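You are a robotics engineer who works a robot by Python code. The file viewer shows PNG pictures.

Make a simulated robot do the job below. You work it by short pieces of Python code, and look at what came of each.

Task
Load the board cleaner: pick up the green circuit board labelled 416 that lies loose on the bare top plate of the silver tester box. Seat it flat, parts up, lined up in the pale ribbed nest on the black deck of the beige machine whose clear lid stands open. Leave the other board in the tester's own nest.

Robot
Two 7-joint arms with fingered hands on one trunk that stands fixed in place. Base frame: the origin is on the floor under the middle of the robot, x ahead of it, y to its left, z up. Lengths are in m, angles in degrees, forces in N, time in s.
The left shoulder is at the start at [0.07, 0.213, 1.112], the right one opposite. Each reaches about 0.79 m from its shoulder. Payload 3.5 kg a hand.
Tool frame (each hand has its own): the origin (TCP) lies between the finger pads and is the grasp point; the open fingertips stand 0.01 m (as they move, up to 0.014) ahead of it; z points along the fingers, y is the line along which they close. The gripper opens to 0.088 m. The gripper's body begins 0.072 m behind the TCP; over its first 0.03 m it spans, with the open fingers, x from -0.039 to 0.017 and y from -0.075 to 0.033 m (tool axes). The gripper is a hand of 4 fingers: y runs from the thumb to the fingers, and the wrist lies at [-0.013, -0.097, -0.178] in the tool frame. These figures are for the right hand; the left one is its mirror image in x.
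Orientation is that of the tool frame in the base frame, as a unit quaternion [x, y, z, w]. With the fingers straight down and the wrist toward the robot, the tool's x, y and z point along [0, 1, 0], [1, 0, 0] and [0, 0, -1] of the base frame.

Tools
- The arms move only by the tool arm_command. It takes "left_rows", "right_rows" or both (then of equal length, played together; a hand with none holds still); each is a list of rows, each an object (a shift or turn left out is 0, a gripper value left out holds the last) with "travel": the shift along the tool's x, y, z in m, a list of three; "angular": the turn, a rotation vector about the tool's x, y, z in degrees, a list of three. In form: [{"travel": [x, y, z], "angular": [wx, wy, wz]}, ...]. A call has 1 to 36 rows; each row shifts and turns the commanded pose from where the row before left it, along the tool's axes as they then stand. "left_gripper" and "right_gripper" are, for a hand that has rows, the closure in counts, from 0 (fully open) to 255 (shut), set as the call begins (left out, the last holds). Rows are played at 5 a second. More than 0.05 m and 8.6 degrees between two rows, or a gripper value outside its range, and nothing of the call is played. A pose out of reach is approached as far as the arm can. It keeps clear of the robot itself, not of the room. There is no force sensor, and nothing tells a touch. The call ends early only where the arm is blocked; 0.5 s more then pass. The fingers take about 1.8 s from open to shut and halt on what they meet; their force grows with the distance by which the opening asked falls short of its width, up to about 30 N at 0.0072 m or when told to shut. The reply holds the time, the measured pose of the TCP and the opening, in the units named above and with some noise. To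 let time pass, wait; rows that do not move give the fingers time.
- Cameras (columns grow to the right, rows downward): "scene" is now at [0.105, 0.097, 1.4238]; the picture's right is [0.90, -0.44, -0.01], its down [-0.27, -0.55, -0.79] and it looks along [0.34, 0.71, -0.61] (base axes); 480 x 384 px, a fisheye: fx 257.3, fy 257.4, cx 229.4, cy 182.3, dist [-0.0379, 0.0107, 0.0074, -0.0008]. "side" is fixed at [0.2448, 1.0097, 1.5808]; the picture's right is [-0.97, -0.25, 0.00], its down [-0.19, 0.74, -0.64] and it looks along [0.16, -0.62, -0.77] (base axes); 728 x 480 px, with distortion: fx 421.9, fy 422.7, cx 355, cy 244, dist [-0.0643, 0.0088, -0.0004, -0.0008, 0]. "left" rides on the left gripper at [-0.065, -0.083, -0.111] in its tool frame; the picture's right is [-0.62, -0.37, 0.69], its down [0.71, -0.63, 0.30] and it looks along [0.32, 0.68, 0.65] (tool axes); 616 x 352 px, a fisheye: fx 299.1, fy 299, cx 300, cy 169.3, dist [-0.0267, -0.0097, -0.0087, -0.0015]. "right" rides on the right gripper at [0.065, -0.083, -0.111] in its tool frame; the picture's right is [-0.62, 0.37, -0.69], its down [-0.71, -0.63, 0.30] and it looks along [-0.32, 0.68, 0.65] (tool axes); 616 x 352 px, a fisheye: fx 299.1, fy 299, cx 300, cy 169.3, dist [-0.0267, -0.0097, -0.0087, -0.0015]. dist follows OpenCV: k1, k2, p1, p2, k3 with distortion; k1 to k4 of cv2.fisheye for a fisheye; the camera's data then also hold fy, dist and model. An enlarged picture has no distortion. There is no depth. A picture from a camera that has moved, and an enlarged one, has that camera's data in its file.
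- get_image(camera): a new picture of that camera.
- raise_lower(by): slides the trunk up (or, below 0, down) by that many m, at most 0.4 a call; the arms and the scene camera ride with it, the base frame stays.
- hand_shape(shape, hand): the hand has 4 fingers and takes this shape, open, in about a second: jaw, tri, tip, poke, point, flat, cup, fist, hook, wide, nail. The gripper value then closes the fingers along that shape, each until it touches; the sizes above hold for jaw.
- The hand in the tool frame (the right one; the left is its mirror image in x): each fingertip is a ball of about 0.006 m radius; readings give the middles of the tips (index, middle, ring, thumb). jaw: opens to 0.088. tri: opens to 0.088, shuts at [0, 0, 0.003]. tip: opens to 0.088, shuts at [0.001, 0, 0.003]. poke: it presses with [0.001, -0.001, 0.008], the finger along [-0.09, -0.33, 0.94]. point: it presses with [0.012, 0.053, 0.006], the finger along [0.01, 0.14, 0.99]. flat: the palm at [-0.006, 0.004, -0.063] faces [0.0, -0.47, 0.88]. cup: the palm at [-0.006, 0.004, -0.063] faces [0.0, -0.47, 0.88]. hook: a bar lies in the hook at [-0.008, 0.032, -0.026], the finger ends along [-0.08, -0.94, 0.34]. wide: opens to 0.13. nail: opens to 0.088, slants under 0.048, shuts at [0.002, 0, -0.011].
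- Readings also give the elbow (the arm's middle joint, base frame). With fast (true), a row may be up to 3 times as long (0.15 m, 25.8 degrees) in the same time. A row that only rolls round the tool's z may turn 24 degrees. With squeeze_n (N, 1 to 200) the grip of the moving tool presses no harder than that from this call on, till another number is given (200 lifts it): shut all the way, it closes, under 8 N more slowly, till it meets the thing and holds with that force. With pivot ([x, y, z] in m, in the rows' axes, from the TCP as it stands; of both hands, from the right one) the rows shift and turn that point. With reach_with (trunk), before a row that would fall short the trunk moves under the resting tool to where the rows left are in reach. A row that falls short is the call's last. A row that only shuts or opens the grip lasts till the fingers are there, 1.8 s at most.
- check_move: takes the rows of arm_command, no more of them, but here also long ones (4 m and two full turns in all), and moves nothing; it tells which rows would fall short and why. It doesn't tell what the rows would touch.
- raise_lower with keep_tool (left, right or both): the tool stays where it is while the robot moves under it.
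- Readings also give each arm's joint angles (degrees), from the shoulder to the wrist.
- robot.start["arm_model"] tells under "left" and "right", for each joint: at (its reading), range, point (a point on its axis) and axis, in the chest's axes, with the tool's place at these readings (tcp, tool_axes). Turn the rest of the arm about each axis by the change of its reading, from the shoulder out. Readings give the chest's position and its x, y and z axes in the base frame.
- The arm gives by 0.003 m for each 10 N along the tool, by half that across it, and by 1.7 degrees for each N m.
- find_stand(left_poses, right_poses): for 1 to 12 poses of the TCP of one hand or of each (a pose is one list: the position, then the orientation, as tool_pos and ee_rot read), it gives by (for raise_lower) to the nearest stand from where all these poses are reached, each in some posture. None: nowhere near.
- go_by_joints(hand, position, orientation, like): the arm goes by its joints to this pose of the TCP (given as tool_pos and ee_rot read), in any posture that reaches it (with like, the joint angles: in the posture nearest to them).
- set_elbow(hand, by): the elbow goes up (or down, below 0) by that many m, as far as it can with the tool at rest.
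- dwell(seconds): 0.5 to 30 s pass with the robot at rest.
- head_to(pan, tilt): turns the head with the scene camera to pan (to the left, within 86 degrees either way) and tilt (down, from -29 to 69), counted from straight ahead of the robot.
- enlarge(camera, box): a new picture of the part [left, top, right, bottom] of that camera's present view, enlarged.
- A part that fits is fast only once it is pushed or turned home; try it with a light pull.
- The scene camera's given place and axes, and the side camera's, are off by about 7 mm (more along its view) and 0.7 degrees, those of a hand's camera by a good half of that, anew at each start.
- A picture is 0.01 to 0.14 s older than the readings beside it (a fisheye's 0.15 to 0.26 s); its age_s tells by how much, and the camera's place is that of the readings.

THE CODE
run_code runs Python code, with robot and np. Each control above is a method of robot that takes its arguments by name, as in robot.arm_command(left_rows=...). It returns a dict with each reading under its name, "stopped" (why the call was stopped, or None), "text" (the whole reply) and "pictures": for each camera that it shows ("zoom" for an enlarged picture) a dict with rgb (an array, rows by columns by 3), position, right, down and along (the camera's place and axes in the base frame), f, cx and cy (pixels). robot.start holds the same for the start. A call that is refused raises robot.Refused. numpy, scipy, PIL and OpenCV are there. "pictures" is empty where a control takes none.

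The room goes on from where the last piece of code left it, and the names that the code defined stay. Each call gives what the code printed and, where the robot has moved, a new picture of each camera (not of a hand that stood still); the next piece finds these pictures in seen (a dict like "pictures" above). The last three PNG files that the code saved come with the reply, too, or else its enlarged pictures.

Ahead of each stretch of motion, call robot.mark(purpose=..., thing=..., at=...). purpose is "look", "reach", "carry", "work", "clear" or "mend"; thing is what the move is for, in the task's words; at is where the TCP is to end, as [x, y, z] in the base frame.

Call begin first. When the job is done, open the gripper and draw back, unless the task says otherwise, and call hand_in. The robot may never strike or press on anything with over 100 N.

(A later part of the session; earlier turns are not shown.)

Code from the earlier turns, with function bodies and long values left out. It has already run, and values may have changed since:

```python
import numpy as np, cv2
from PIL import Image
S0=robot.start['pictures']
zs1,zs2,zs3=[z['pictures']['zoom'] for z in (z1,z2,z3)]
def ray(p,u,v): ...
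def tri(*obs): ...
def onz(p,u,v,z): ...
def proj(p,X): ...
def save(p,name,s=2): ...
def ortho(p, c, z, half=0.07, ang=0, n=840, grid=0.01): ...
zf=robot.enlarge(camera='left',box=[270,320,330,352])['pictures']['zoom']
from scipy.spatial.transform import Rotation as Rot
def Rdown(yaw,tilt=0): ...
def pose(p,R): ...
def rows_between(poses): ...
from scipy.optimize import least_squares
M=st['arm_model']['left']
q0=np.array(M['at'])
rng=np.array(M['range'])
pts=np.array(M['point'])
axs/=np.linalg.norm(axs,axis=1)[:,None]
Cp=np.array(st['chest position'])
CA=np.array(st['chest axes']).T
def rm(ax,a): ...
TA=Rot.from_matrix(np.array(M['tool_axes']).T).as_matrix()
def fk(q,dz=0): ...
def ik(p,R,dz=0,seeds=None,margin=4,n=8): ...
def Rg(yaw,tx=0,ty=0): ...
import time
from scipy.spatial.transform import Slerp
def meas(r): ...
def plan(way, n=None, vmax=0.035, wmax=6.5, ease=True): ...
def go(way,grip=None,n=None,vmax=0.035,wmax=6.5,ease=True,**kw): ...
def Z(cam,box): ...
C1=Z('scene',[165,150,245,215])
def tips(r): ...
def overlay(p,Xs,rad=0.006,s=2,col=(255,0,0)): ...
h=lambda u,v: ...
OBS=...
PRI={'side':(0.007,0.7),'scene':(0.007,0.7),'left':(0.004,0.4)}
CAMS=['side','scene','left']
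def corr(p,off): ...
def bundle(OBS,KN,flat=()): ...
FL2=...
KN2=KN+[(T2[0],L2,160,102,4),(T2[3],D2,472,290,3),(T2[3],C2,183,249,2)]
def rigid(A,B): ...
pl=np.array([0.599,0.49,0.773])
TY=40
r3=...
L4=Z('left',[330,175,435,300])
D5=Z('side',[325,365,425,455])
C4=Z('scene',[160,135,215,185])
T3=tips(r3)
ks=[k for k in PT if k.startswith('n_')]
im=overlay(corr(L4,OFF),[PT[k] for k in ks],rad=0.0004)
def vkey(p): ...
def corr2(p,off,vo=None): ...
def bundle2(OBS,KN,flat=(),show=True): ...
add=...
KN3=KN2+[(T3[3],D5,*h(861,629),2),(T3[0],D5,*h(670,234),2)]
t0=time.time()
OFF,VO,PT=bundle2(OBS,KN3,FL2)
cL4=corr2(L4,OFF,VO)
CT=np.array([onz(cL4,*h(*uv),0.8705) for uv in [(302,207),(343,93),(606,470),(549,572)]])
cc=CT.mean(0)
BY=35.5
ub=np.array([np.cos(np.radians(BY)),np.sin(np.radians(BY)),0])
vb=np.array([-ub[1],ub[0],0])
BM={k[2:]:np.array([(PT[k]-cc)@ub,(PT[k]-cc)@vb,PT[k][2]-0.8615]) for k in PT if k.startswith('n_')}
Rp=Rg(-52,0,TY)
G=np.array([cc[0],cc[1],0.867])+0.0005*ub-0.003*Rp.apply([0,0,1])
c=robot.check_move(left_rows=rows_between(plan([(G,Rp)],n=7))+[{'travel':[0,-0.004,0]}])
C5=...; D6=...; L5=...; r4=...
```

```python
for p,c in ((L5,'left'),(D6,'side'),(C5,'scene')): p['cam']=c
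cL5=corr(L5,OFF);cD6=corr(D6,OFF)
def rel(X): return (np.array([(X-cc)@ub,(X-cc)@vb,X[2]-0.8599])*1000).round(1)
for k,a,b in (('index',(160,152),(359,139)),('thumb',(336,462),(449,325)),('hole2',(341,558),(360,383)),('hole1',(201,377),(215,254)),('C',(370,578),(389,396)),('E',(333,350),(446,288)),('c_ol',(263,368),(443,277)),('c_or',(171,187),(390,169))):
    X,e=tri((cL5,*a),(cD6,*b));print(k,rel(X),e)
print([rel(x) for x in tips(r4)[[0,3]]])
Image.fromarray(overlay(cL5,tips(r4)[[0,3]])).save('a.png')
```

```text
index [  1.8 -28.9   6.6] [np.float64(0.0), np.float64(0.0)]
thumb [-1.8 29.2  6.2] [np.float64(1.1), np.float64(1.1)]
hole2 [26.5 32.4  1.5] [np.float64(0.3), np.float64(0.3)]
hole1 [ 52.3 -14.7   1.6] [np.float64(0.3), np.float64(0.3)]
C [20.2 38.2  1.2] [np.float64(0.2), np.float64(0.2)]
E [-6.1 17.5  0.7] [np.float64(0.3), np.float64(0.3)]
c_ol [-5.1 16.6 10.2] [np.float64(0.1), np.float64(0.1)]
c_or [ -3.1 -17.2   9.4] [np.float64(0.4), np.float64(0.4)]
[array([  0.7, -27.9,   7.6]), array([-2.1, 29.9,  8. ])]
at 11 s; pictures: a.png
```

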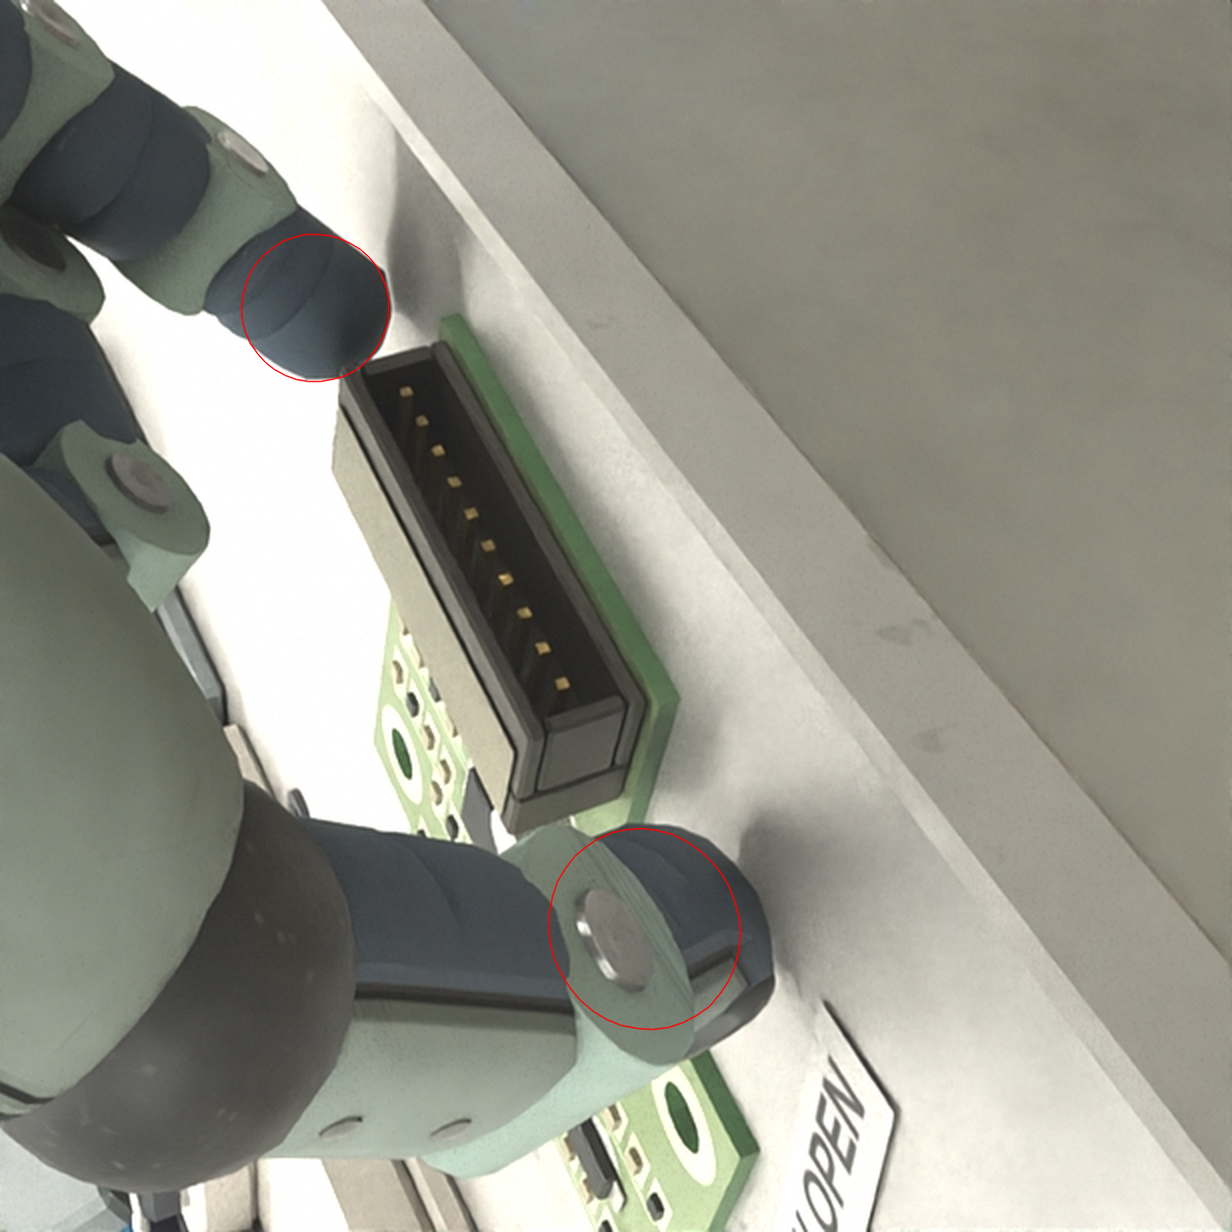

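```python
robot.mark(purpose='reach',thing='green circuit board 416',at=[float(v) for v in G])
r5=robot.arm_command(left_rows=[{'travel':[0,0,0]}],left_gripper=255,squeeze_n=16)
print(r5['text'])
L6=Z('left',[270,150,400,300]);D7=Z('side',[325,375,415,455])
```

```text
clock: 12.8
left_tool_pos: [0.2694, 0.7802, 0.87]
left_ee_rot: [0.889, 0.307, 0.323, -0.107]
left_width: 0.0316
left_shape: tip
left_fingertips: [[-0.0002, 0.0199, 0.0031], [0.0072, -0.0034, -0.045], [0.0212, -0.0067, -0.0512], [-0.0013, -0.0231, 0.0019]]
left_joint angles: [152.8, 95.3, -13.9, 10.7, -44.7, -86.3, -112.5]
left_elbow: [0.0785, 0.5043, 1.0189]
right_tool_pos: [0.556, 0.0924, 1.0388]
right_ee_rot: [0.705, 0.71, 0.002, 0.003]
right_width: 0.0877
right_shape: jaw
right_fingertips: [[0.005, 0.0491, 0.0022], [-0.009, 0.049, 0.0034], [-0.0223, 0.0504, -0.0001], [0.0, -0.0505, 0.0011]]
right_joint angles: [134.3, -12.0, 67.8, 64.5, 70.4, -15.8, -11.9]
right_elbow: [0.2798, -0.1241, 1.2522]
left joints allow a turn about the tool's z of: [110.0, -30.0]
trunk travel left (down, up): [-0.624, 0.216]
chest position: [0.0088, 0.0113, 1.0661]
chest axes: [[1.0, -0.0001, -0.0094], [0.0, 0.9999, -0.0104], [0.0094, 0.0104, 0.9999]]
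head pan, tilt: [64.2, 37.2]
at 13 s; pictures: scene, left, side, 086_zoom.png, 087_zoom.png
```

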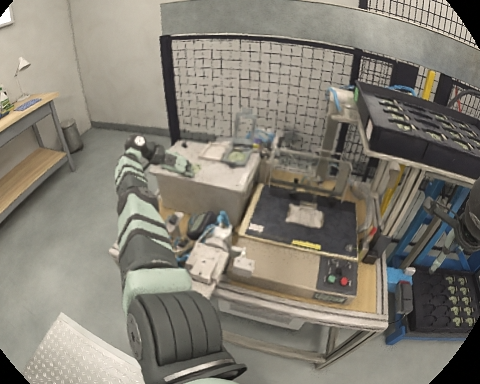

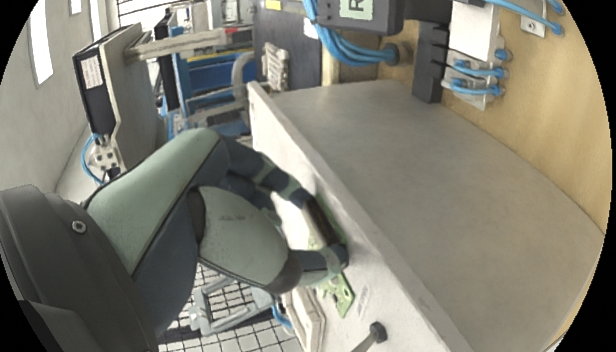

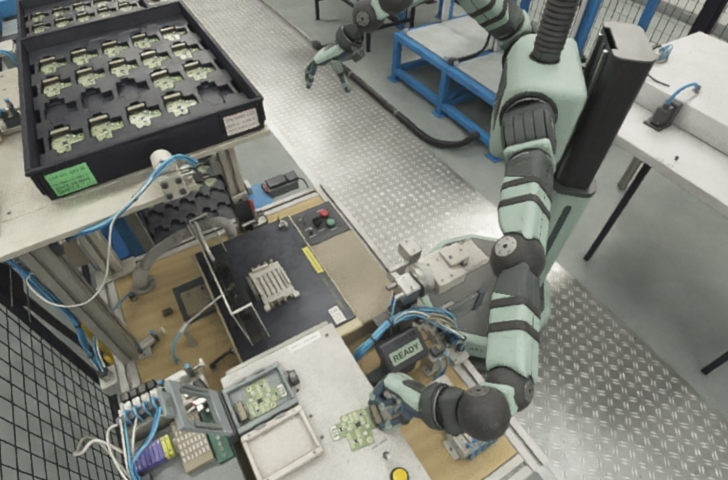

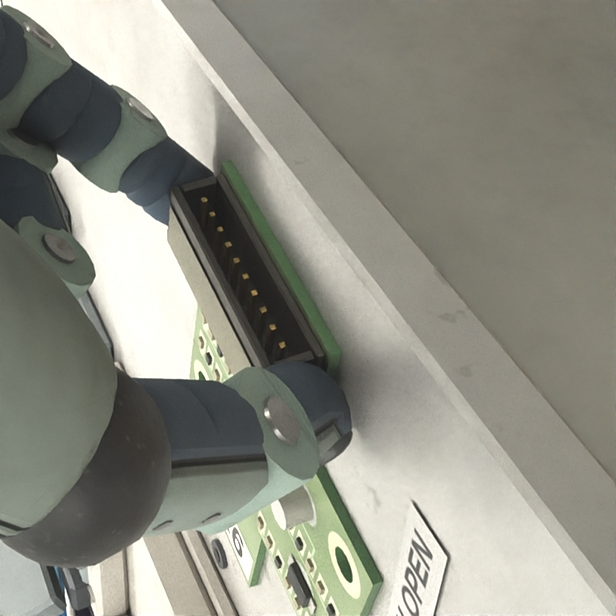

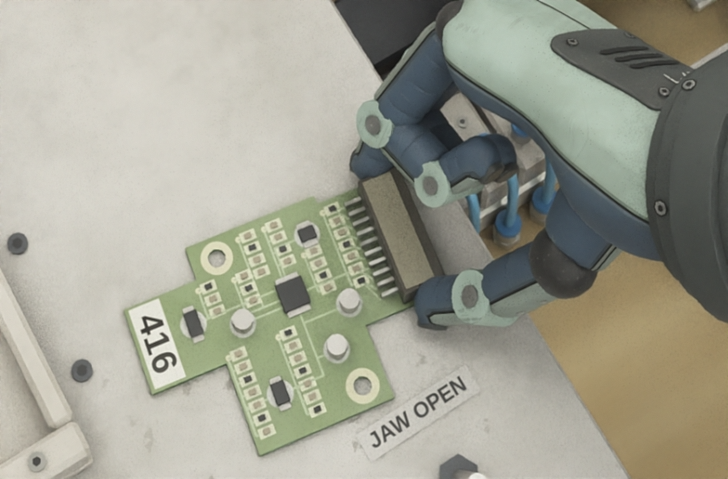

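```python
up1=G+np.array([0.001,-0.002,0.012]);up2=G+np.array([0.010,-0.022,0.042])
way=[(up1,Rp),(up2,Rg(-48,0,TY))]
c=robot.check_move(left_rows=rows_between(plan(way,n=8)));print(c['text'])
if 'every row is in reach' in c['text']:
    robot.mark(purpose='carry',thing='green circuit board 416',at=[0.599,0.49,0.775])
    r6=go(way,n=8);print(r6['left_joint angles'],r6['left_fingertips'],r6['left_elbow'])
    L7=Z('left',[270,175,400,325]);D8=Z('side',[320,360,410,440]);C6=Z('scene',[168,132,218,177])
```

```text
every row is in reach
left fingertips at the last pose, as now bent (base frame): [[0.294, 0.742, 0.909], [0.259, 0.742, 0.951], [0.262, 0.749, 0.964], [0.265, 0.773, 0.91]]
rows 8 stopped None pos [0.2795 0.7573 0.9125] err mm [-0.4 -1.3  1.2] rot err [-0.16 -0.24 -0.21] w 0.0314
[149.9, 93.2, -16.5, 7.3, -78.1, -81.0, -75.3] [[-0.0002, 0.0199, 0.0031], [0.0075, -0.0017, -0.0489], [0.021, -0.0036, -0.0553], [-0.0013, -0.0231, 0.0019]] [0.0837, 0.5072, 1.0269]
at 15 s; pictures: scene, left, side, 091_zoom.png, 092_zoom.png, 093_zoom.png
```

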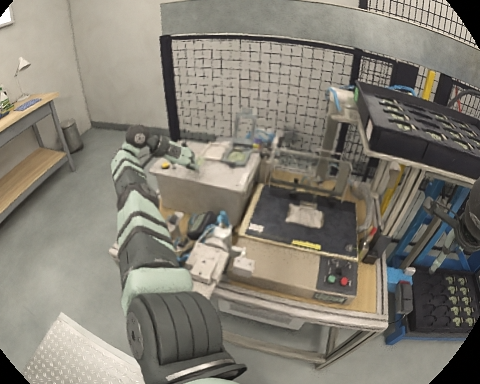

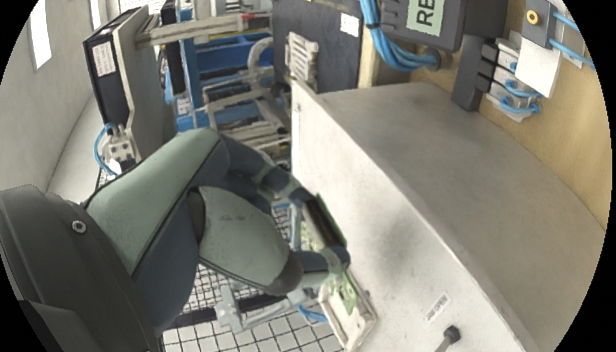

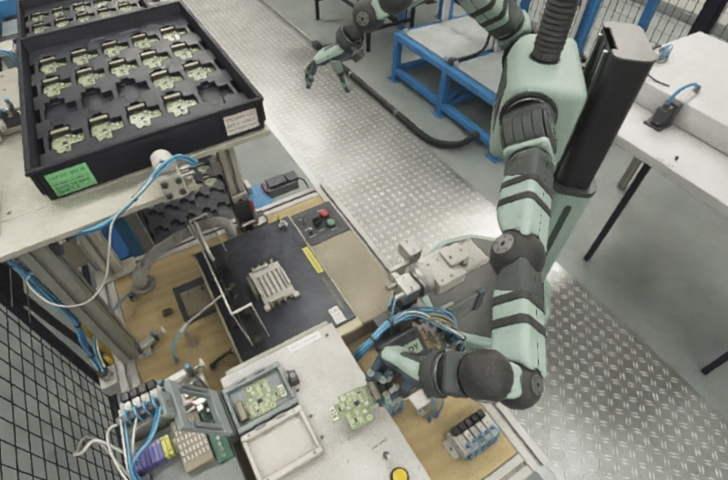

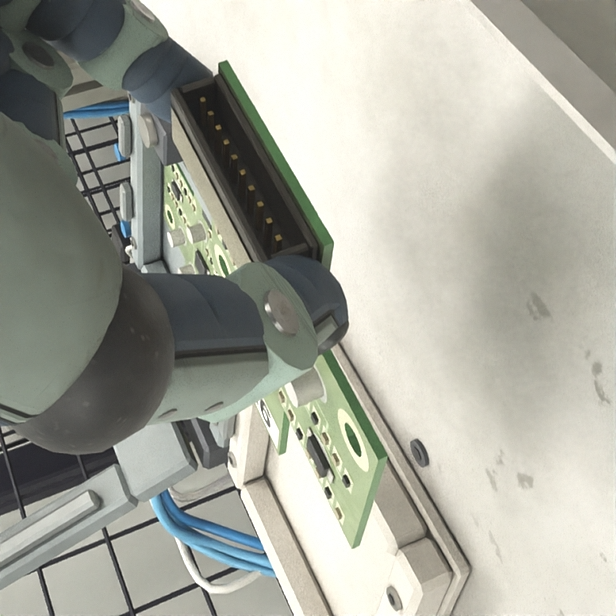

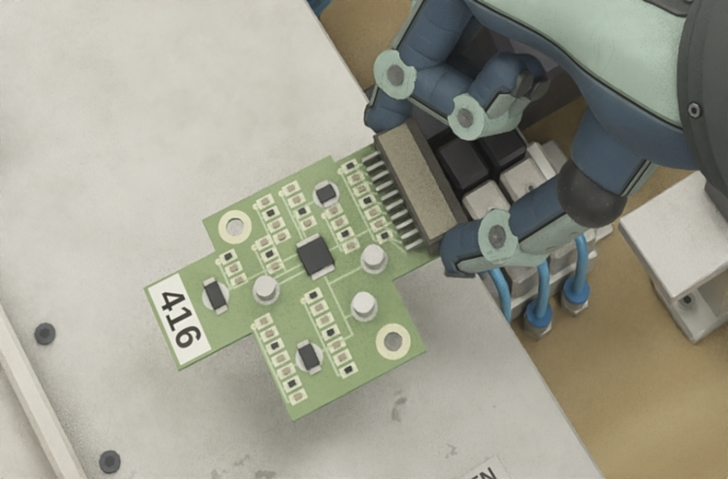

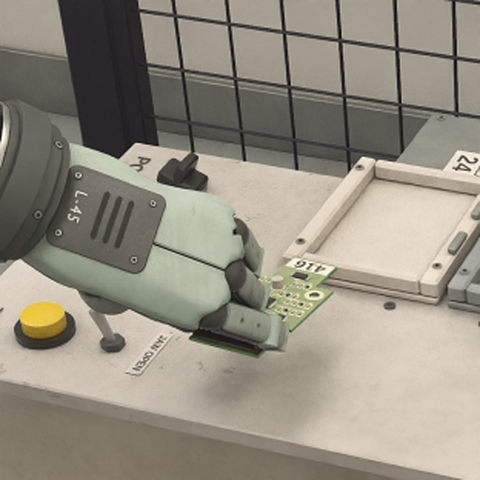

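```python
for p,c in ((L6,'left'),(L7,'left'),(D7,'side'),(D8,'side'),(C6,'scene')): p['cam']=c
for k in BM:
    if not k.startswith('t'): BM[k][2]=0
def fitboard(obs,p0,R0_):
    cs={id(p):corr(p,OFF) for _,p,_,_ in obs}
    def f(x):
        R=R0_*Rot.from_rotvec(x[3:]);res=[]
        for k,p,u,v in obs:
            X=p0+x[:3]+R.apply(BM[k]);sg=np.hypot(1.3,p['f']/np.linalg.norm(X-p['position'])*0.0003)
            res+=list((proj(cs[id(p)],X)[0]-[u,v])/sg)
        return np.array(res)
    s=least_squares(f,np.zeros(6),x_scale=[.001]*3+[.02]*3,loss='soft_l1')
    R=R0_*Rot.from_rotvec(s.x[3:]);p=p0+s.x[:3]
    print('board',p,'yaw,pitch(down+),roll',R.as_euler('ZYX',degrees=True).round(2),'res',np.abs(s.fun).max().round(1),np.sqrt((s.fun**2).mean()).round(2))
    return p,R
def inhand(r,p,R):
    tp,tR=meas(r);a=tR.inv().apply(p-tp);b=tR.inv()*R;print('in hand',(a*1000).round(1),b.as_rotvec(degrees=True).round(1));return a,b
ob=[('F',L6,221,164),('C',L6,372,585),('hole2',L6,344,564),('lab_b',L6,251,584),
('hole1',D7,217,258),('hole2',D7,362,387),('lab_a',D7,124,310),('lab_b',D7,154,395),('B',D7,260,455),('C',D7,392,399),('sh',D7,186,247),('D',D7,368,325)]
b5=fitboard(ob,np.array([cc[0],cc[1],0.8615]),Rot.from_euler('z',35.5,degrees=True));inhand(r5,*b5)
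ob=[('F',L7,219,65),('C',L7,378,459),('hole2',L7,353,440),('lab_b',L7,279,453),('B',L7,353,548),
('hole1',D8,235,227),('hole2',D8,393,342),('lab_a',D8,144,287),('lab_b',D8,181,370),('B',D8,295,419),('C',D8,425,350),('sh',D8,203,220),('D',D8,394,279),('hole1',C6,314,295)]
b6=fitboard(ob,meas(r6)[0],Rot.from_euler('z',39.5,degrees=True));H6=inhand(r6,*b6)
```

```text
board [0.2702 0.7825 0.8616] yaw,pitch(down+),roll [35.81  0.16 -0.18] res 1.4 0.74
in hand [-3.8 -1.4  7.7] [168.7   3.3  61.3]
board [0.2794 0.7589 0.9036] yaw,pitch(down+),roll [40.17  4.44 -0.32] res 1.4 0.61
in hand [-4.9 -1.3  7.5] [166.2   2.7  67.5]
at 15 s; pictures: none, as the robot has not moved
```

```python
rr=robot.enlarge(camera='left',box=[270,175,400,325]);print(rr['text'],rr.get('clock'))
L7b=rr['pictures']['zoom']
q=np.array(r6['left_joint angles']);dz=r6['chest position'][2]-Cp[2]
def track(q,poses,dz):
    out=[]
    for p,R in poses:
        for it in range(6):
            a,b,J=fk(q,dz);e=np.r_[p-a,Rot.from_matrix(R.as_matrix()@b.T).as_rotvec()]
            Jm=np.zeros((6,7))
            for i in range(7):
                d=np.zeros(7);d[i]=0.05;a2,b2,_=fk(q+d,dz);Jm[:,i]=np.r_[a2-a,Rot.from_matrix(b2@b.T).as_rotvec()]/np.radians(0.05)
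            q=q+np.degrees(Jm.T@np.linalg.solve(Jm@Jm.T+1e-4*np.eye(6),e));q=np.clip(q,rng[:,0],rng[:,1])
        out.append((q.copy(),fk(q,dz)[2],np.linalg.norm(e[:3])))
    return out
WAY=[((0.335,0.69,0.92),Rg(-30,0,TY)),((0.43,0.59,0.915),Rg(0,0,TY)),((0.525,0.51,0.872),Rg(28,0,TY)),((0.594,0.487,0.805),Rg(47,0,TY))]
ps=plan(WAY,n=24)
for (p,R),(qq,J,e) in zip(ps,track(q,ps,dz)): print(p.round(3),qq.round(),'elbow',J[3].round(3),'wrist',J[5].round(3),round(e,4))
print(robot.check_move(left_rows=rows_between(ps))['text'])
```

```text
3.49 times; it has an f, cx and cy of its own None
[0.28  0.759 0.911] [150.  93. -16.   7. -76. -82. -77.] elbow [0.092 0.516 1.022] wrist [0.137 0.76  1.056] 0.0
[0.281 0.757 0.912] [149.  93. -18.   7. -79. -79. -74.] elbow [0.092 0.516 1.023] wrist [0.139 0.757 1.056] 0.0
[0.286 0.75  0.913] [145.  92. -24.   6. -84. -68. -66.] elbow [0.089 0.516 1.024] wrist [0.143 0.75  1.056] 0.005
[0.294 0.74  0.915] [125.  91. -51.   2. -84. -22. -49.] elbow [0.068 0.516 1.027] wrist [0.139 0.748 1.022] 0.0531
[0.305 0.726 0.917] [161.  35. -69. 122. -84. -59. 172.] elbow [0.167 0.415 1.269] wrist [0.24  0.499 1.054] 0.2822
[0.319 0.709 0.919] [170.  59. -86.  71. -33. -62. 172.] elbow [0.106 0.492 1.181] wrist [0.131 0.722 1.011] 0.1175
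[0.334 0.691 0.92 ] [132. 100. 147. 144.  84.  61. 172.] elbow [0.038 0.515 1.052] wrist [0.107 0.377 1.238] 0.5099
[0.35  0.673 0.92 ] [ 81. 130. 102. 115.  34.   3. 172.] elbow [-0.083  0.467  1.093] wrist [0.181 0.571 1.061] 0.1365
[0.365 0.656 0.919] [119. 114.  89. 102.  65.  12. 172.] elbow [0.    0.504 1.013] wrist [0.244 0.584 1.068] 0.0261
[0.381 0.639 0.919] [153. 114.  69. 104.  79.  27. 172.] elbow [0.047 0.502 0.968] wrist [0.267 0.555 1.067] 0.0279
[0.396 0.623 0.918] [170. 117.  53. 104.  84.  39. 172.] elbow [0.077 0.494 0.942] wrist [0.294 0.534 1.041] 0.0196
[0.412 0.607 0.917] [170. 115.  45. 107.  84.  42. 172.] elbow [0.081 0.496 0.948] wrist [0.312 0.51  1.021] 0.0335
[0.428 0.592 0.915] [170. 112.  34. 108.  84.  44. 172.] elbow [0.087 0.5   0.958] wrist [0.326 0.487 0.993] 0.0614
[0.445 0.576 0.912] [170. 113.  31. 109.  84.  40. 172.] elbow [0.086 0.498 0.952] wrist [0.326 0.479 0.978] 0.1301
[0.461 0.56  0.907] [170. 105.  44. 127.  84.  24. 172.] elbow [0.091 0.512 1.   ] wrist [0.303 0.423 1.076] 0.2952
[0.478 0.544 0.9  ] [170. 137.  15. 117. -20. 105. 145.] elbow [0.07  0.426 0.845] wrist [0.347 0.425 0.937] 0.1908
[0.495 0.53  0.89 ] [170. 131.   4. 116. -19. 107. 160.] elbow [0.074 0.445 0.865] wrist [0.359 0.398 0.913] 0.2096
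[0.512 0.517 0.88 ] [170. 129.   2. 117. -12. 112. 172.] elbow [0.075 0.449 0.87 ] wrist [0.359 0.381 0.908] 0.2623
[0.529 0.508 0.869] [170. 124.   4. 127. -15. 115. 172.] elbow [0.079 0.465 0.891] wrist [0.345 0.363 0.962] 0.3456
[0.547 0.5   0.855] [123. 147.  79. 144. -36. 115. 164.] elbow [-0.112  0.405  0.931] wrist [0.122 0.454 1.086] 0.8279
[0.564 0.494 0.839] [ 17. 147. 147. 144.  62. -18. -45.] elbow [0.038 0.398 1.295] wrist [0.212 0.417 1.095] 0.5089
[0.577 0.49  0.825] [-66. 147. 147.   8.  84. -87. -39.] elbow [0.31  0.397 1.132] wrist [0.442 0.575 1.229] 0.318
[0.586 0.488 0.814] [ -66.  147.  147.    2.   84.  -69. -133.] elbow [0.31  0.397 1.132] wrist [0.44  0.564 1.248] 0.4113
[0.592 0.487 0.807] [ -66.  147.  147.    2.   84.  -68. -129.] elbow [0.31  0.397 1.132] wrist [0.44  0.564 1.248] 0.4209
[0.594 0.487 0.805] [ -66.  147.  147.    2.   84.  -68. -128.] elbow [0.31  0.397 1.132] wrist [0.44  0.564 1.248] 0.4239
left hand would fall short: row 13, 14, 15, 16, 17, 18, 19, 20, 21, 22, 23 (row 13: joint 2, 3 at its end (1 is at the shoulder); short by 0.018 m and 4.0 degrees; another posture of the arm reaches the last pose; with reach_with the robot looks for a place from which the rows are in reach)
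left fingertips at the last pose, as now bent (base frame): [[0.606, 0.501, 0.803], [0.612, 0.466, 0.847], [0.606, 0.469, 0.861], [0.578, 0.47, 0.804]]
at 15 s; pictures: scene, side, 095_zoom.png
```

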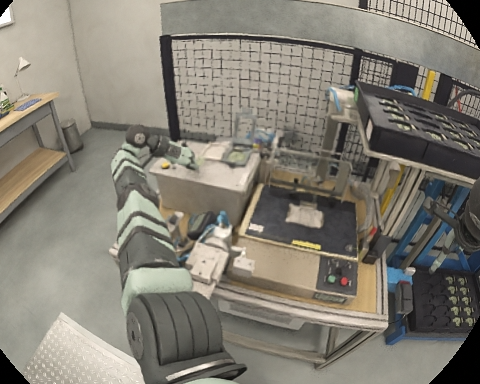

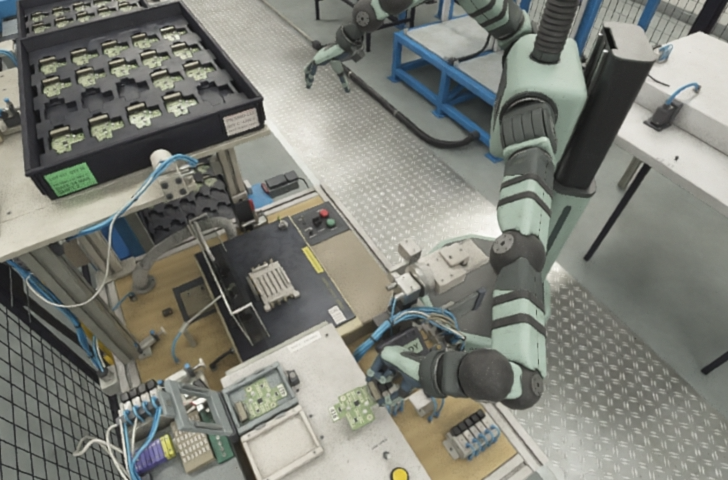

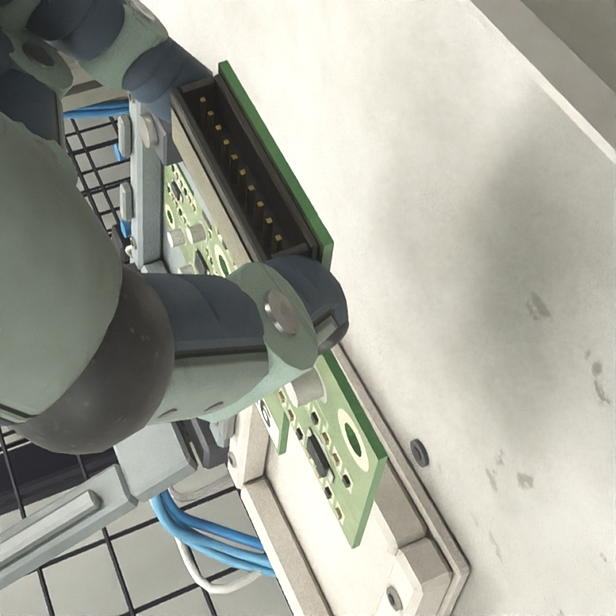

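```python
def fkJ(q,dz):
    R=np.eye(3);t=np.zeros(3);J=[];A=[]
    for i in range(7):
        J.append(R@pts[i]+t);A.append(R@axs[i])
        r=rm(axs[i],np.radians(q[i]-q0[i]));t=R@(pts[i]-r@pts[i])+t;R=R@r
    off=Cp+[0,0,dz];C2_=CA@CA
    p=CA@(CA@(R@np.array(M['tcp'])+t)+off);J=(np.array(J)@CA.T+off)@CA.T;A=np.array(A)@C2_.T
    return p,C2_@R@TA,J,np.vstack([np.cross(A,p-J).T,A.T])
def selfmotion(q,dz,sgn,n=200,step=3):
    p,R,_,Jm=fkJ(q,dz);prev=None;out=[]
    for k in range(n):
        _,_,J,Jm=fkJ(q,dz);nv=np.linalg.svd(Jm)[2][-1]
        if prev is None: nv=nv*sgn*np.sign(nv[4])
        elif nv@prev<0: nv=-nv
        prev=nv;q=q+step*nv
        for it in range(4):
            a,b,J,Jm=fkJ(q,dz);e=np.r_[p-a,Rot.from_matrix(R@b.T).as_rotvec()];q=q+np.degrees(np.linalg.pinv(Jm,rcond=1e-6)@e)
        out.append((q.copy(),J[3]))
        if (q<rng[:,0]).any() or (q>rng[:,1]).any(): break
    return out
for sg in (1,-1):
    o=selfmotion(q,dz,sg)
    for qq,e in o[::8]+o[-1:]: print(sg,qq.round(),e.round(3))
```

```text
1 [152.  93. -18.   7. -78. -81. -75.] [0.093 0.516 1.022]
1 [170.  94. -33.   5. -78. -85. -76.] [0.098 0.515 1.018]
1 [170.  94. -33.   5. -78. -85. -76.] [0.098 0.515 1.018]
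-1 [148.  93. -15.   8. -78. -81. -75.] [0.092 0.516 1.023]
-1 [130.  93.   1.   9. -78. -78. -75.] [0.088 0.517 1.027]
-1 [112.  93.  17.  10. -78. -76. -75.] [0.085 0.517 1.03 ]
-1 [ 94.  93.  32.  12. -79. -74. -76.] [0.082 0.517 1.034]
-1 [ 76.  94.  48.  14. -79. -71. -76.] [0.079 0.518 1.039]
-1 [ 57.  95.  63.  16. -78. -67. -77.] [0.074 0.518 1.046]
-1 [ 39.  98.  75.  22. -77. -61. -79.] [0.068 0.518 1.062]
-1 [ 27. 103.  83.  34. -71. -56. -88.] [0.06  0.516 1.092]
-1 [  28.  109.   87.   46.  -57.  -57. -101.] [0.049 0.511 1.118]
-1 [  32.  113.   90.   53.  -40.  -59. -115.] [0.036 0.506 1.132]
-1 [  38.  115.   94.   58.  -23.  -60. -129.] [0.023 0.503 1.137]
-1 [  44.  115.   98.   60.   -4.  -61. -142.] [0.015 0.502 1.134]
-1 [  49.  115.  102.   59.   14.  -61. -156.] [0.012 0.503 1.127]
-1 [  53.  113.  107.   56.   32.  -60. -170.] [0.016 0.506 1.118]
-1 [  54.  112.  108.   55.   37.  -59. -173.] [0.019 0.507 1.115]
at 15 s; pictures: none, as the robot has not moved
```

```python
cS=corr(dict(S0['side'],cam='side'),OFF)
print('latch top',*tri((corr(zs1,OFF),57,88),(corr(zf,OFF),113,99),(corr(C1,OFF),403,187)))
print('jaw top',*tri((corr(zs3,OFF),45,275),(corr(dict(seen['scene'],cam='scene'),OFF),243,113)))
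outline=np.array([BM[k] for k in ('E','F','sh','lab_a','lab_b','B','C')])
def boardpts(p,Rm,H=H6): return p+(Rm@(H[0]+H[1].apply(outline)).T).T
def report(qa,qb,n=9,show=True):
    out=[]
    for s in np.linspace(0,1,n):
        p,Rm,J,_=fkJ(qa+(qb-qa)*s,dz);B=boardpts(p,Rm);Rb=Rot.from_matrix(Rm)*H6[1]
        out.append((p,B,J,Rb))
        if show: print('  tcp',p.round(3),'label',B[3].round(3),'minz',B[:,2].min().round(3),'ypr',Rb.as_euler('ZYX',degrees=True).round(),'elbow',J[3].round(3),'wrist',J[5].round(3))
    return out
Wm=np.array([0.43,0.575,0.925]);Rm_=Rg(5,0,TY)
sol=ik(Wm,Rm_,dz,seeds=[np.array([140,55,-45,85,-30,-30,-30.])])[0];print(sol)
fam=selfmotion(sol[1],dz,1)[::-1]+selfmotion(sol[1],dz,-1)
for qq,e in fam[::8]:
    o=report(q,qq,show=False)
    print(qq.round(),'elbow',e.round(3),'minz',min(x[1][:,2].min() for x in o).round(3),'maxtilt',max(np.degrees(np.arccos(x[3].apply([0,0,1])[2])) for x in o).round(),'mid',o[4][0].round(3))
sol=ik(pl,Rg(47,0,TY),dz,seeds=[np.array([110,10,-20,55,25,-25,10.])])[0];print(sol)
fam2=selfmotion(sol[1],dz,1)[::-1]+selfmotion(sol[1],dz,-1)
for qq,e in fam2[::10]: print(qq.round(),e.round(3))
```

```text
latch top [0.4265 0.7576 0.8832] [np.float64(0.4), np.float64(0.2), np.float64(0.3)]
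jaw top [0.5472 0.8901 0.9948] [np.float64(8.0), np.float64(8.0)]
(np.float64(0.0027472853057099187), array([139.0888,   2.0568, -56.3837, 117.0396, -23.0133,  21.2851,
       -38.3404]), np.float64(0.007726928086086537))
[170.  37. -26. 117.  25.  22. -62.] elbow [0.148 0.412 1.279] minz 0.886 maxtilt 42.0 mid [0.548 0.642 0.987]
[162.  25. -34. 117.  10.  20. -55.] elbow [0.189 0.362 1.299] minz 0.889 maxtilt 37.0 mid [0.551 0.62  0.989]
[152.  13. -43. 117.  -5.  20. -47.] elbow [0.233 0.312 1.299] minz 0.884 maxtilt 32.0 mid [0.549 0.6   0.979]
[142.   4. -54. 117. -19.  21. -40.] elbow [0.277 0.268 1.278] minz 0.868 maxtilt 30.0 mid [0.541 0.586 0.958]
[129.  -4. -67. 116. -35.  23. -32.] elbow [0.321 0.231 1.235] minz 0.841 maxtilt 30.0 mid [0.52  0.58  0.924]
[116.  -8. -80. 115. -49.  27. -26.] elbow [0.35  0.211 1.185] minz 0.813 maxtilt 33.0 mid [0.49  0.582 0.888]
[103.  -9. -93. 114. -62.  32. -20.] elbow [0.369 0.205 1.128] minz 0.78 maxtilt 37.0 mid [0.449 0.59  0.854]
[  91.   -7. -107.  113.  -74.   37.  -15.] elbow [0.377 0.212 1.07 ] minz 0.757 maxtilt 42.0 mid [0.4   0.6   0.825]
(np.float64(0.00010039356169146896), array([ 89.9538,   2.3111, -20.7205,  35.6356,  43.7026, -40.131 ,
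        -1.0974]), np.float64(0.003182159447447946))
[ 74.   7. -23.   2.  56. -54. -17.] [0.353 0.269 0.951]
[ 84.   5. -12.  21.  56. -40. -16.] [0.369 0.254 0.998]
[ 91.   2. -23.  38.  40. -41.   2.] [0.376 0.241 1.034]
[ 92.  -3. -37.  45.  22. -43.  19.] [0.377 0.226 1.044]
[ 90.  -6. -51.  48.   2. -44.  36.] [0.377 0.215 1.042]
[ 87.  -7. -66.  46. -18. -44.  53.] [0.376 0.213 1.031]
[ 83.  -5. -80.  40. -36. -41.  70.] [0.375 0.223 1.019]
[ 81.  -0. -92.  27. -52. -39.  87.] [0.372 0.25  1.013]
[ 82.  10. -87.   7. -57. -49.  95.] [0.363 0.302 1.016]
at 15 s; pictures: none, as the robot has not moved
```

```python
cands=[]
for W1,yw in (((0.335,0.705,0.935),-35),((0.35,0.69,0.935),-25),((0.36,0.70,0.935),-35),((0.34,0.72,0.935),-25),((0.37,0.67,0.93),-20)):
    sol=ik(np.array(W1),Rg(yw,0,TY),dz,seeds=[np.array([140,60,-40,60,-45,-35,-70.])])[0]
    fam=selfmotion(sol[1],dz,1)[::-1]+selfmotion(sol[1],dz,-1)
    print(W1,yw,round(sol[0],2))
    for qq,e in fam[::7]:
        o=report(q,qq,show=False)
        dev=max(np.linalg.norm(x[0]-(o[0][0]+(o[-1][0]-o[0][0])*s)) for x,s in zip(o,np.linspace(0,1,9)))
        print('  ',qq.round(),'elbow',e.round(3),'minz',min(x[1][:,2].min() for x in o).round(3),'maxtilt',max(np.degrees(np.arccos(x[3].apply([0,0,1])[2])) for x in o).round(),'dev',dev.round(3))
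```

```text
(0.335, 0.705, 0.935) -35 0.0
   [171.  49. -80.  80. -57. -20. -96.] elbow [0.115 0.465 1.227] minz 0.897 maxtilt 8.0 dev 0.117
   [159.  49. -83.  76. -70. -12. -89.] elbow [0.148 0.464 1.219] minz 0.895 maxtilt 9.0 dev 0.11
   [145.  49. -88.  72. -83.  -1. -82.] elbow [0.182 0.464 1.2  ] minz 0.876 maxtilt 10.0 dev 0.104
(0.35, 0.69, 0.935) -25 0.0
   [171.  42. -74.  93. -44. -10. -96.] elbow [0.121 0.442 1.256] minz 0.897 maxtilt 12.0 dev 0.142
   [159.  40. -78.  91. -57.  -4. -89.] elbow [0.163 0.435 1.25 ] minz 0.897 maxtilt 12.0 dev 0.135
   [145.  39. -84.  88. -72.   5. -81.] elbow [0.207 0.43  1.23 ] minz 0.875 maxtilt 14.0 dev 0.128
   [133.  38. -89.  84. -83.  14. -76.] elbow [0.24  0.428 1.203] minz 0.853 maxtilt 16.0 dev 0.122
(0.36, 0.7, 0.935) -35 0.0
   [171.  49. -74.  81. -51. -20. -97.] elbow [0.118 0.464 1.229] minz 0.897 maxtilt 9.0 dev 0.115
   [159.  47. -78.  77. -64. -13. -89.] elbow [0.152 0.46  1.223] minz 0.897 maxtilt 9.0 dev 0.109
   [146.  47. -83.  73. -77.  -3. -81.] elbow [0.188 0.458 1.206] minz 0.885 maxtilt 10.0 dev 0.102
(0.34, 0.72, 0.935) -25 0.0
   [170.  46. -77.  84. -48. -13. -93.] elbow [0.121 0.457 1.238] minz 0.897 maxtilt 11.0 dev 0.13
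   [158.  45. -80.  81. -61.  -7. -85.] elbow [0.158 0.453 1.23 ] minz 0.894 maxtilt 11.0 dev 0.123
   [144.  44. -86.  77. -74.   4. -77.] elbow [0.196 0.45  1.211] minz 0.872 maxtilt 13.0 dev 0.117
   [132.  44. -91.  73. -84.  15. -71.] elbow [0.224 0.45  1.186] minz 0.853 maxtilt 14.0 dev 0.112
(0.37, 0.67, 0.93) -20 0.0
   [171.  39. -67. 100. -34.  -3. -94.] elbow [0.126 0.43  1.267] minz 0.897 maxtilt 16.0 dev 0.157
   [159.  35. -72.  99. -48.   1. -87.] elbow [0.172 0.417 1.265] minz 0.897 maxtilt 15.0 dev 0.15
   [147.  33. -77.  97. -61.   7. -81.] elbow [0.216 0.407 1.25 ] minz 0.878 maxtilt 16.0 dev 0.143
   [133.  31. -84.  94. -75.  16. -74.] elbow [0.26  0.399 1.218] minz 0.854 maxtilt 18.0 dev 0.135
at 15 s; pictures: none, as the robot has not moved
```

```python
from scipy.optimize import lsq_linear
def track2(q,poses,dz,g=0.0,sub=4):
    out=[];mid=rng.mean(1);half=(rng[:,1]-rng[:,0])/2
    p0_,R0m,_,_=fkJ(q,dz);dp=p0_-poses[0][0]
    for (pa,Ra),(pb,Rb) in zip(poses[:-1],poses[1:]):
        sl=Slerp([0,1],Rot.concatenate([Ra,Rb]));qs=q.copy()
        for s in np.arange(1,sub+1)/sub:
            p=pa+(pb-pa)*s+dp;R=sl(s).as_matrix()
            for it in range(2):
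                a,b,J,Jm=fkJ(q,dz);e=np.r_[p-a,Rot.from_matrix(R@b.T).as_rotvec()]
                W=np.diag([1,1,1,.3,.3,.3]);lam=0.004
                pull=-g*((q-mid)/half)**3*np.radians(1)
                lo=np.maximum(np.radians(rng[:,0]-q),-0.06);hi=np.minimum(np.radians(rng[:,1]-q),0.06)
                d=lsq_linear(np.vstack([W@Jm,lam*np.eye(7)]),np.r_[W@e,lam*pull],bounds=(lo-1e-9,np.maximum(hi,lo+1e-6))).x
                q=q+np.degrees(d)
        a,b,J,Jm=fkJ(q,dz);out.append((q.copy(),J,np.linalg.norm(p-a),np.abs(q-qs).max()))
    return out
PATHS={
'a':[((0.335,0.745,0.928),Rg(-46,0,TY)),((0.385,0.70,0.932),Rg(-36,0,TY)),((0.44,0.60,0.92),Rg(-5,0,TY)),((0.525,0.515,0.872),Rg(28,0,TY)),((0.594,0.487,0.805),Rg(47,0,TY))],
'b':[((0.335,0.745,0.928),Rg(-38,0,TY)),((0.385,0.70,0.932),Rg(-22,0,TY)),((0.44,0.60,0.92),Rg(2,0,TY)),((0.525,0.515,0.872),Rg(28,0,TY)),((0.594,0.487,0.805),Rg(47,0,TY))],
'c':[((0.35,0.75,0.928),Rg(-48,0,TY)),((0.40,0.70,0.932),Rg(-36,0,TY)),((0.44,0.60,0.92),Rg(-5,0,TY)),((0.525,0.515,0.872),Rg(28,0,TY)),((0.594,0.487,0.805),Rg(47,0,TY))],
'd':[((0.32,0.765,0.922),Rg(-38,0,TY)),((0.38,0.72,0.93),Rg(-22,0,TY)),((0.44,0.60,0.92),Rg(2,0,TY)),((0.525,0.515,0.872),Rg(28,0,TY)),((0.594,0.487,0.805),Rg(47,0,TY))],
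}
for k,w in PATHS.items():
    ps=plan(w,n=30);print(k,robot.check_move(left_rows=rows_between(ps))['text'].split('\n')[0])
    for g in (0,2):
        o=track2(q,ps,dz,g)
        print(' g',g,'max err',round(max(x[2] for x in o),4),'max step',round(max(x[3] for x in o)),'min elbow z',round(min(x[1][3][2] for x in o),3))
        for i in (3,5,7,9,12,16,29): print('    ',ps[i+1][0].round(3),o[i][0].round(),o[i][1][3].round(3),round(o[i][2],4))
```

```text
a every row is in reach
 g 0 max err 0.1138 max step 28 min elbow z 1.024
     [0.311 0.754 0.922] [143.  89. -25.   9. -82. -66. -69.] [0.099 0.517 1.038] 0.0
     [0.345 0.739 0.929] [111.  84.  -5.   5. -84. -53. -60.] [0.117 0.516 1.041] 0.007
     [0.381 0.705 0.932] [116.  77. -37.   2. -84. -27. -45.] [0.135 0.514 1.058] 0.033
     [0.402 0.674 0.931] [121.  68. -78.   2. -83.   5. -27.] [0.154 0.508 1.095] 0.0558
     [0.422 0.631 0.926] [117.  59. -87.   2. -77.   6.  -4.] [0.197 0.49  1.115] 0.093
     [0.457 0.578 0.914] [ 108.   37. -110.    2.  -71.    5.   42.] [0.287 0.422 1.135] 0.1138
     [0.594 0.487 0.805] [  83.    2. -110.   18.  -69.  -28.  103.] [0.373 0.262 1.03 ] 0.0
 g 2 max err 0.1137 max step 28 min elbow z 1.025
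     [0.311 0.754 0.922] [128.  89.  -9.   9. -82. -67. -69.] [0.1   0.517 1.037] 0.0
     [0.345 0.739 0.929] [ 96.  84.  13.   3. -84. -57. -59.] [0.121 0.515 1.034] 0.0065
     [0.381 0.705 0.932] [115.  77. -36.   2. -84. -28. -45.] [0.135 0.514 1.057] 0.0327
     [0.402 0.674 0.931] [121.  69. -77.   2. -83.   4. -27.] [0.154 0.508 1.094] 0.0557
     [0.422 0.631 0.926] [117.  59. -86.   2. -77.   5.  -5.] [0.197 0.49  1.114] 0.093
     [0.457 0.578 0.914] [ 108.   37. -109.    2.  -71.    4.   41.] [0.287 0.422 1.134] 0.1137
     [0.594 0.487 0.805] [  82.    1. -109.   23.  -68.  -27.  100.] [0.374 0.252 1.026] 0.0
b left hand would fall short: row 16, 17, 18, 19, 20, 21, 22, 23, 24, 25, 26, 27, 28, 29 (row 16: joint 2, 3 at its end (1 is at the shoulder); short by 0.007 m and 1.0 degrees; another posture of the arm reaches the last pose; with reach_with the robot looks for a place from which the rows are in reach)
 g 0 max err 0.1121 max step 28 min elbow z 1.023
     [0.309 0.753 0.922] [129.  88. -18.   6. -84. -58. -63.] [0.097 0.517 1.036] 0.0043
     [0.339 0.743 0.928] [115.  84. -21.   2. -84. -41. -53.] [0.11  0.517 1.042] 0.0145
     [0.365 0.723 0.931] [128.  75. -76.   2. -83.  -2. -34.] [0.124 0.515 1.082] 0.0344
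     [0.388 0.697 0.932] [123.  69. -83.   2. -79.   5. -21.] [0.15  0.508 1.098] 0.0582
     [0.415 0.647 0.928] [118.  58. -89.   2. -74.   3.   2.] [0.199 0.488 1.119] 0.0936
     [0.454 0.581 0.915] [ 107.   35. -112.    2.  -71.    2.   48.] [0.295 0.414 1.135] 0.1115
     [0.594 0.487 0.805] [  83.    2. -110.   18.  -69.  -28.  103.] [0.373 0.262 1.03 ] 0.0
 g 2 max err 0.112 max step 28 min elbow z 1.024
     [0.309 0.753 0.922] [116.  88.  -4.   6. -84. -59. -63.] [0.098 0.517 1.034] 0.0042
     [0.339 0.743 0.928] [112.  84. -16.   2. -84. -43. -53.] [0.111 0.517 1.04 ] 0.0144
     [0.365 0.723 0.931] [127.  76. -71.   2. -83.  -6. -36.] [0.124 0.515 1.078] 0.0346
     [0.388 0.697 0.932] [123.  69. -85.   2. -79.   6. -21.] [0.15  0.508 1.1  ] 0.0582
     [0.415 0.647 0.928] [118.  58. -88.   2. -74.   1.   1.] [0.198 0.489 1.118] 0.0934
     [0.454 0.581 0.915] [ 107.   35. -111.    2.  -71.    1.   48.] [0.294 0.415 1.135] 0.1114
     [0.594 0.487 0.805] [  82.    0. -109.   23.  -68.  -27.  100.] [0.374 0.251 1.026] 0.0
c every row is in reach
 g 0 max err 0.1145 max step 28 min elbow z 1.024
     [0.314 0.757 0.921] [145.  89. -22.  11. -77. -70. -74.] [0.101 0.517 1.039] 0.0
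     [0.351 0.75  0.928] [139.  83. -26.  14. -76. -58. -72.] [0.115 0.517 1.057] 0.0
     [0.389 0.716 0.932] [114.  77. -35.   2. -84. -26. -47.] [0.136 0.514 1.056] 0.0197
     [0.409 0.681 0.932] [120.  68. -77.   2. -83.   5. -29.] [0.156 0.507 1.092] 0.0472
     [0.425 0.636 0.927] [117.  60. -85.   2. -77.   6.  -7.] [0.194 0.492 1.112] 0.0875
     [0.452 0.582 0.915] [ 109.   39. -108.    2.  -71.    5.   37.] [0.279 0.43  1.135] 0.1145
     [0.594 0.487 0.805] [  83.    3. -110.   18.  -69.  -28.  103.] [0.373 0.263 1.03 ] 0.0
 g 2 max err 0.1144 max step 28 min elbow z 1.025
     [0.314 0.757 0.921] [130.  89.  -7.  10. -77. -71. -74.] [0.102 0.517 1.038] 0.0
     [0.351 0.75  0.928] [123.  84.  -7.  11. -76. -62. -71.] [0.118 0.516 1.048] 0.0
     [0.389 0.716 0.932] [114.  77. -34.   2. -84. -27. -47.] [0.136 0.514 1.055] 0.0195
     [0.409 0.681 0.932] [120.  68. -77.   2. -83.   6. -28.] [0.156 0.507 1.093] 0.0472
     [0.425 0.636 0.927] [117.  60. -79.   2. -77.   0.  -9.] [0.192 0.493 1.108] 0.0875
     [0.452 0.582 0.915] [ 110.   40. -102.    2.  -71.   -0.   35.] [0.277 0.433 1.133] 0.1144
     [0.594 0.487 0.805] [  82.    1. -109.   22.  -68.  -27.  100.] [0.374 0.253 1.026] 0.0
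d left hand would fall short: row 16, 17, 18, 19, 20, 21, 22, 23, 24, 25, 26, 27, 28, 29 (row 16: joint 2, 3 at its end (1 is at the shoulder); short by 0.007 m and 1.0 degrees; another posture of the arm reaches the last pose; with reach_with the robot looks for a place from which the rows are in reach)
 g 0 max err 0.112 max step 28 min elbow z 1.023
     [0.302 0.764 0.918] [141.  89. -28.   6. -82. -59. -65.] [0.094 0.517 1.033] 0.0
     [0.328 0.764 0.923] [127.  85. -42.   2. -84. -32. -52.] [0.1   0.518 1.045] 0.0052
     [0.359 0.742 0.928] [128.  76. -82.   2. -81.   3. -34.] [0.12  0.515 1.083] 0.0263
     [0.386 0.713 0.93 ] [123.  70. -81.   2. -77.   3. -22.] [0.147 0.509 1.094] 0.0518
     [0.414 0.653 0.926] [117.  58. -90.   2. -73.   4.   2.] [0.198 0.489 1.117] 0.0912
     [0.455 0.581 0.915] [ 107.   35. -113.    2.  -71.    3.   49.] [0.296 0.413 1.135] 0.1115
     [0.594 0.487 0.805] [  83.    3. -110.   18.  -69.  -28.  103.] [0.373 0.262 1.03 ] 0.0
 g 2 max err 0.1119 max step 28 min elbow z 1.024
     [0.302 0.764 0.918] [125.  90. -13.   6. -82. -60. -65.] [0.094 0.517 1.033] 0.0
     [0.328 0.764 0.923] [123.  85. -35.   2. -83. -35. -53.] [0.101 0.518 1.043] 0.0056
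     [0.359 0.742 0.928] [128.  75. -82.   2. -81.   4. -34.] [0.12  0.515 1.083] 0.0263
     [0.386 0.713 0.93 ] [123.  70. -80.   2. -77.   3. -22.] [0.147 0.51  1.094] 0.0518
     [0.414 0.653 0.926] [117.  58. -90.   2. -73.   4.   2.] [0.198 0.489 1.118] 0.0912
     [0.455 0.581 0.915] [ 107.   35. -114.    2.  -71.    3.   49.] [0.296 0.413 1.136] 0.1115
     [0.594 0.487 0.805] [  82.    1. -109.   23.  -68.  -27.  100.] [0.374 0.252 1.026] 0.0
at 15 s; pictures: scene, side
```

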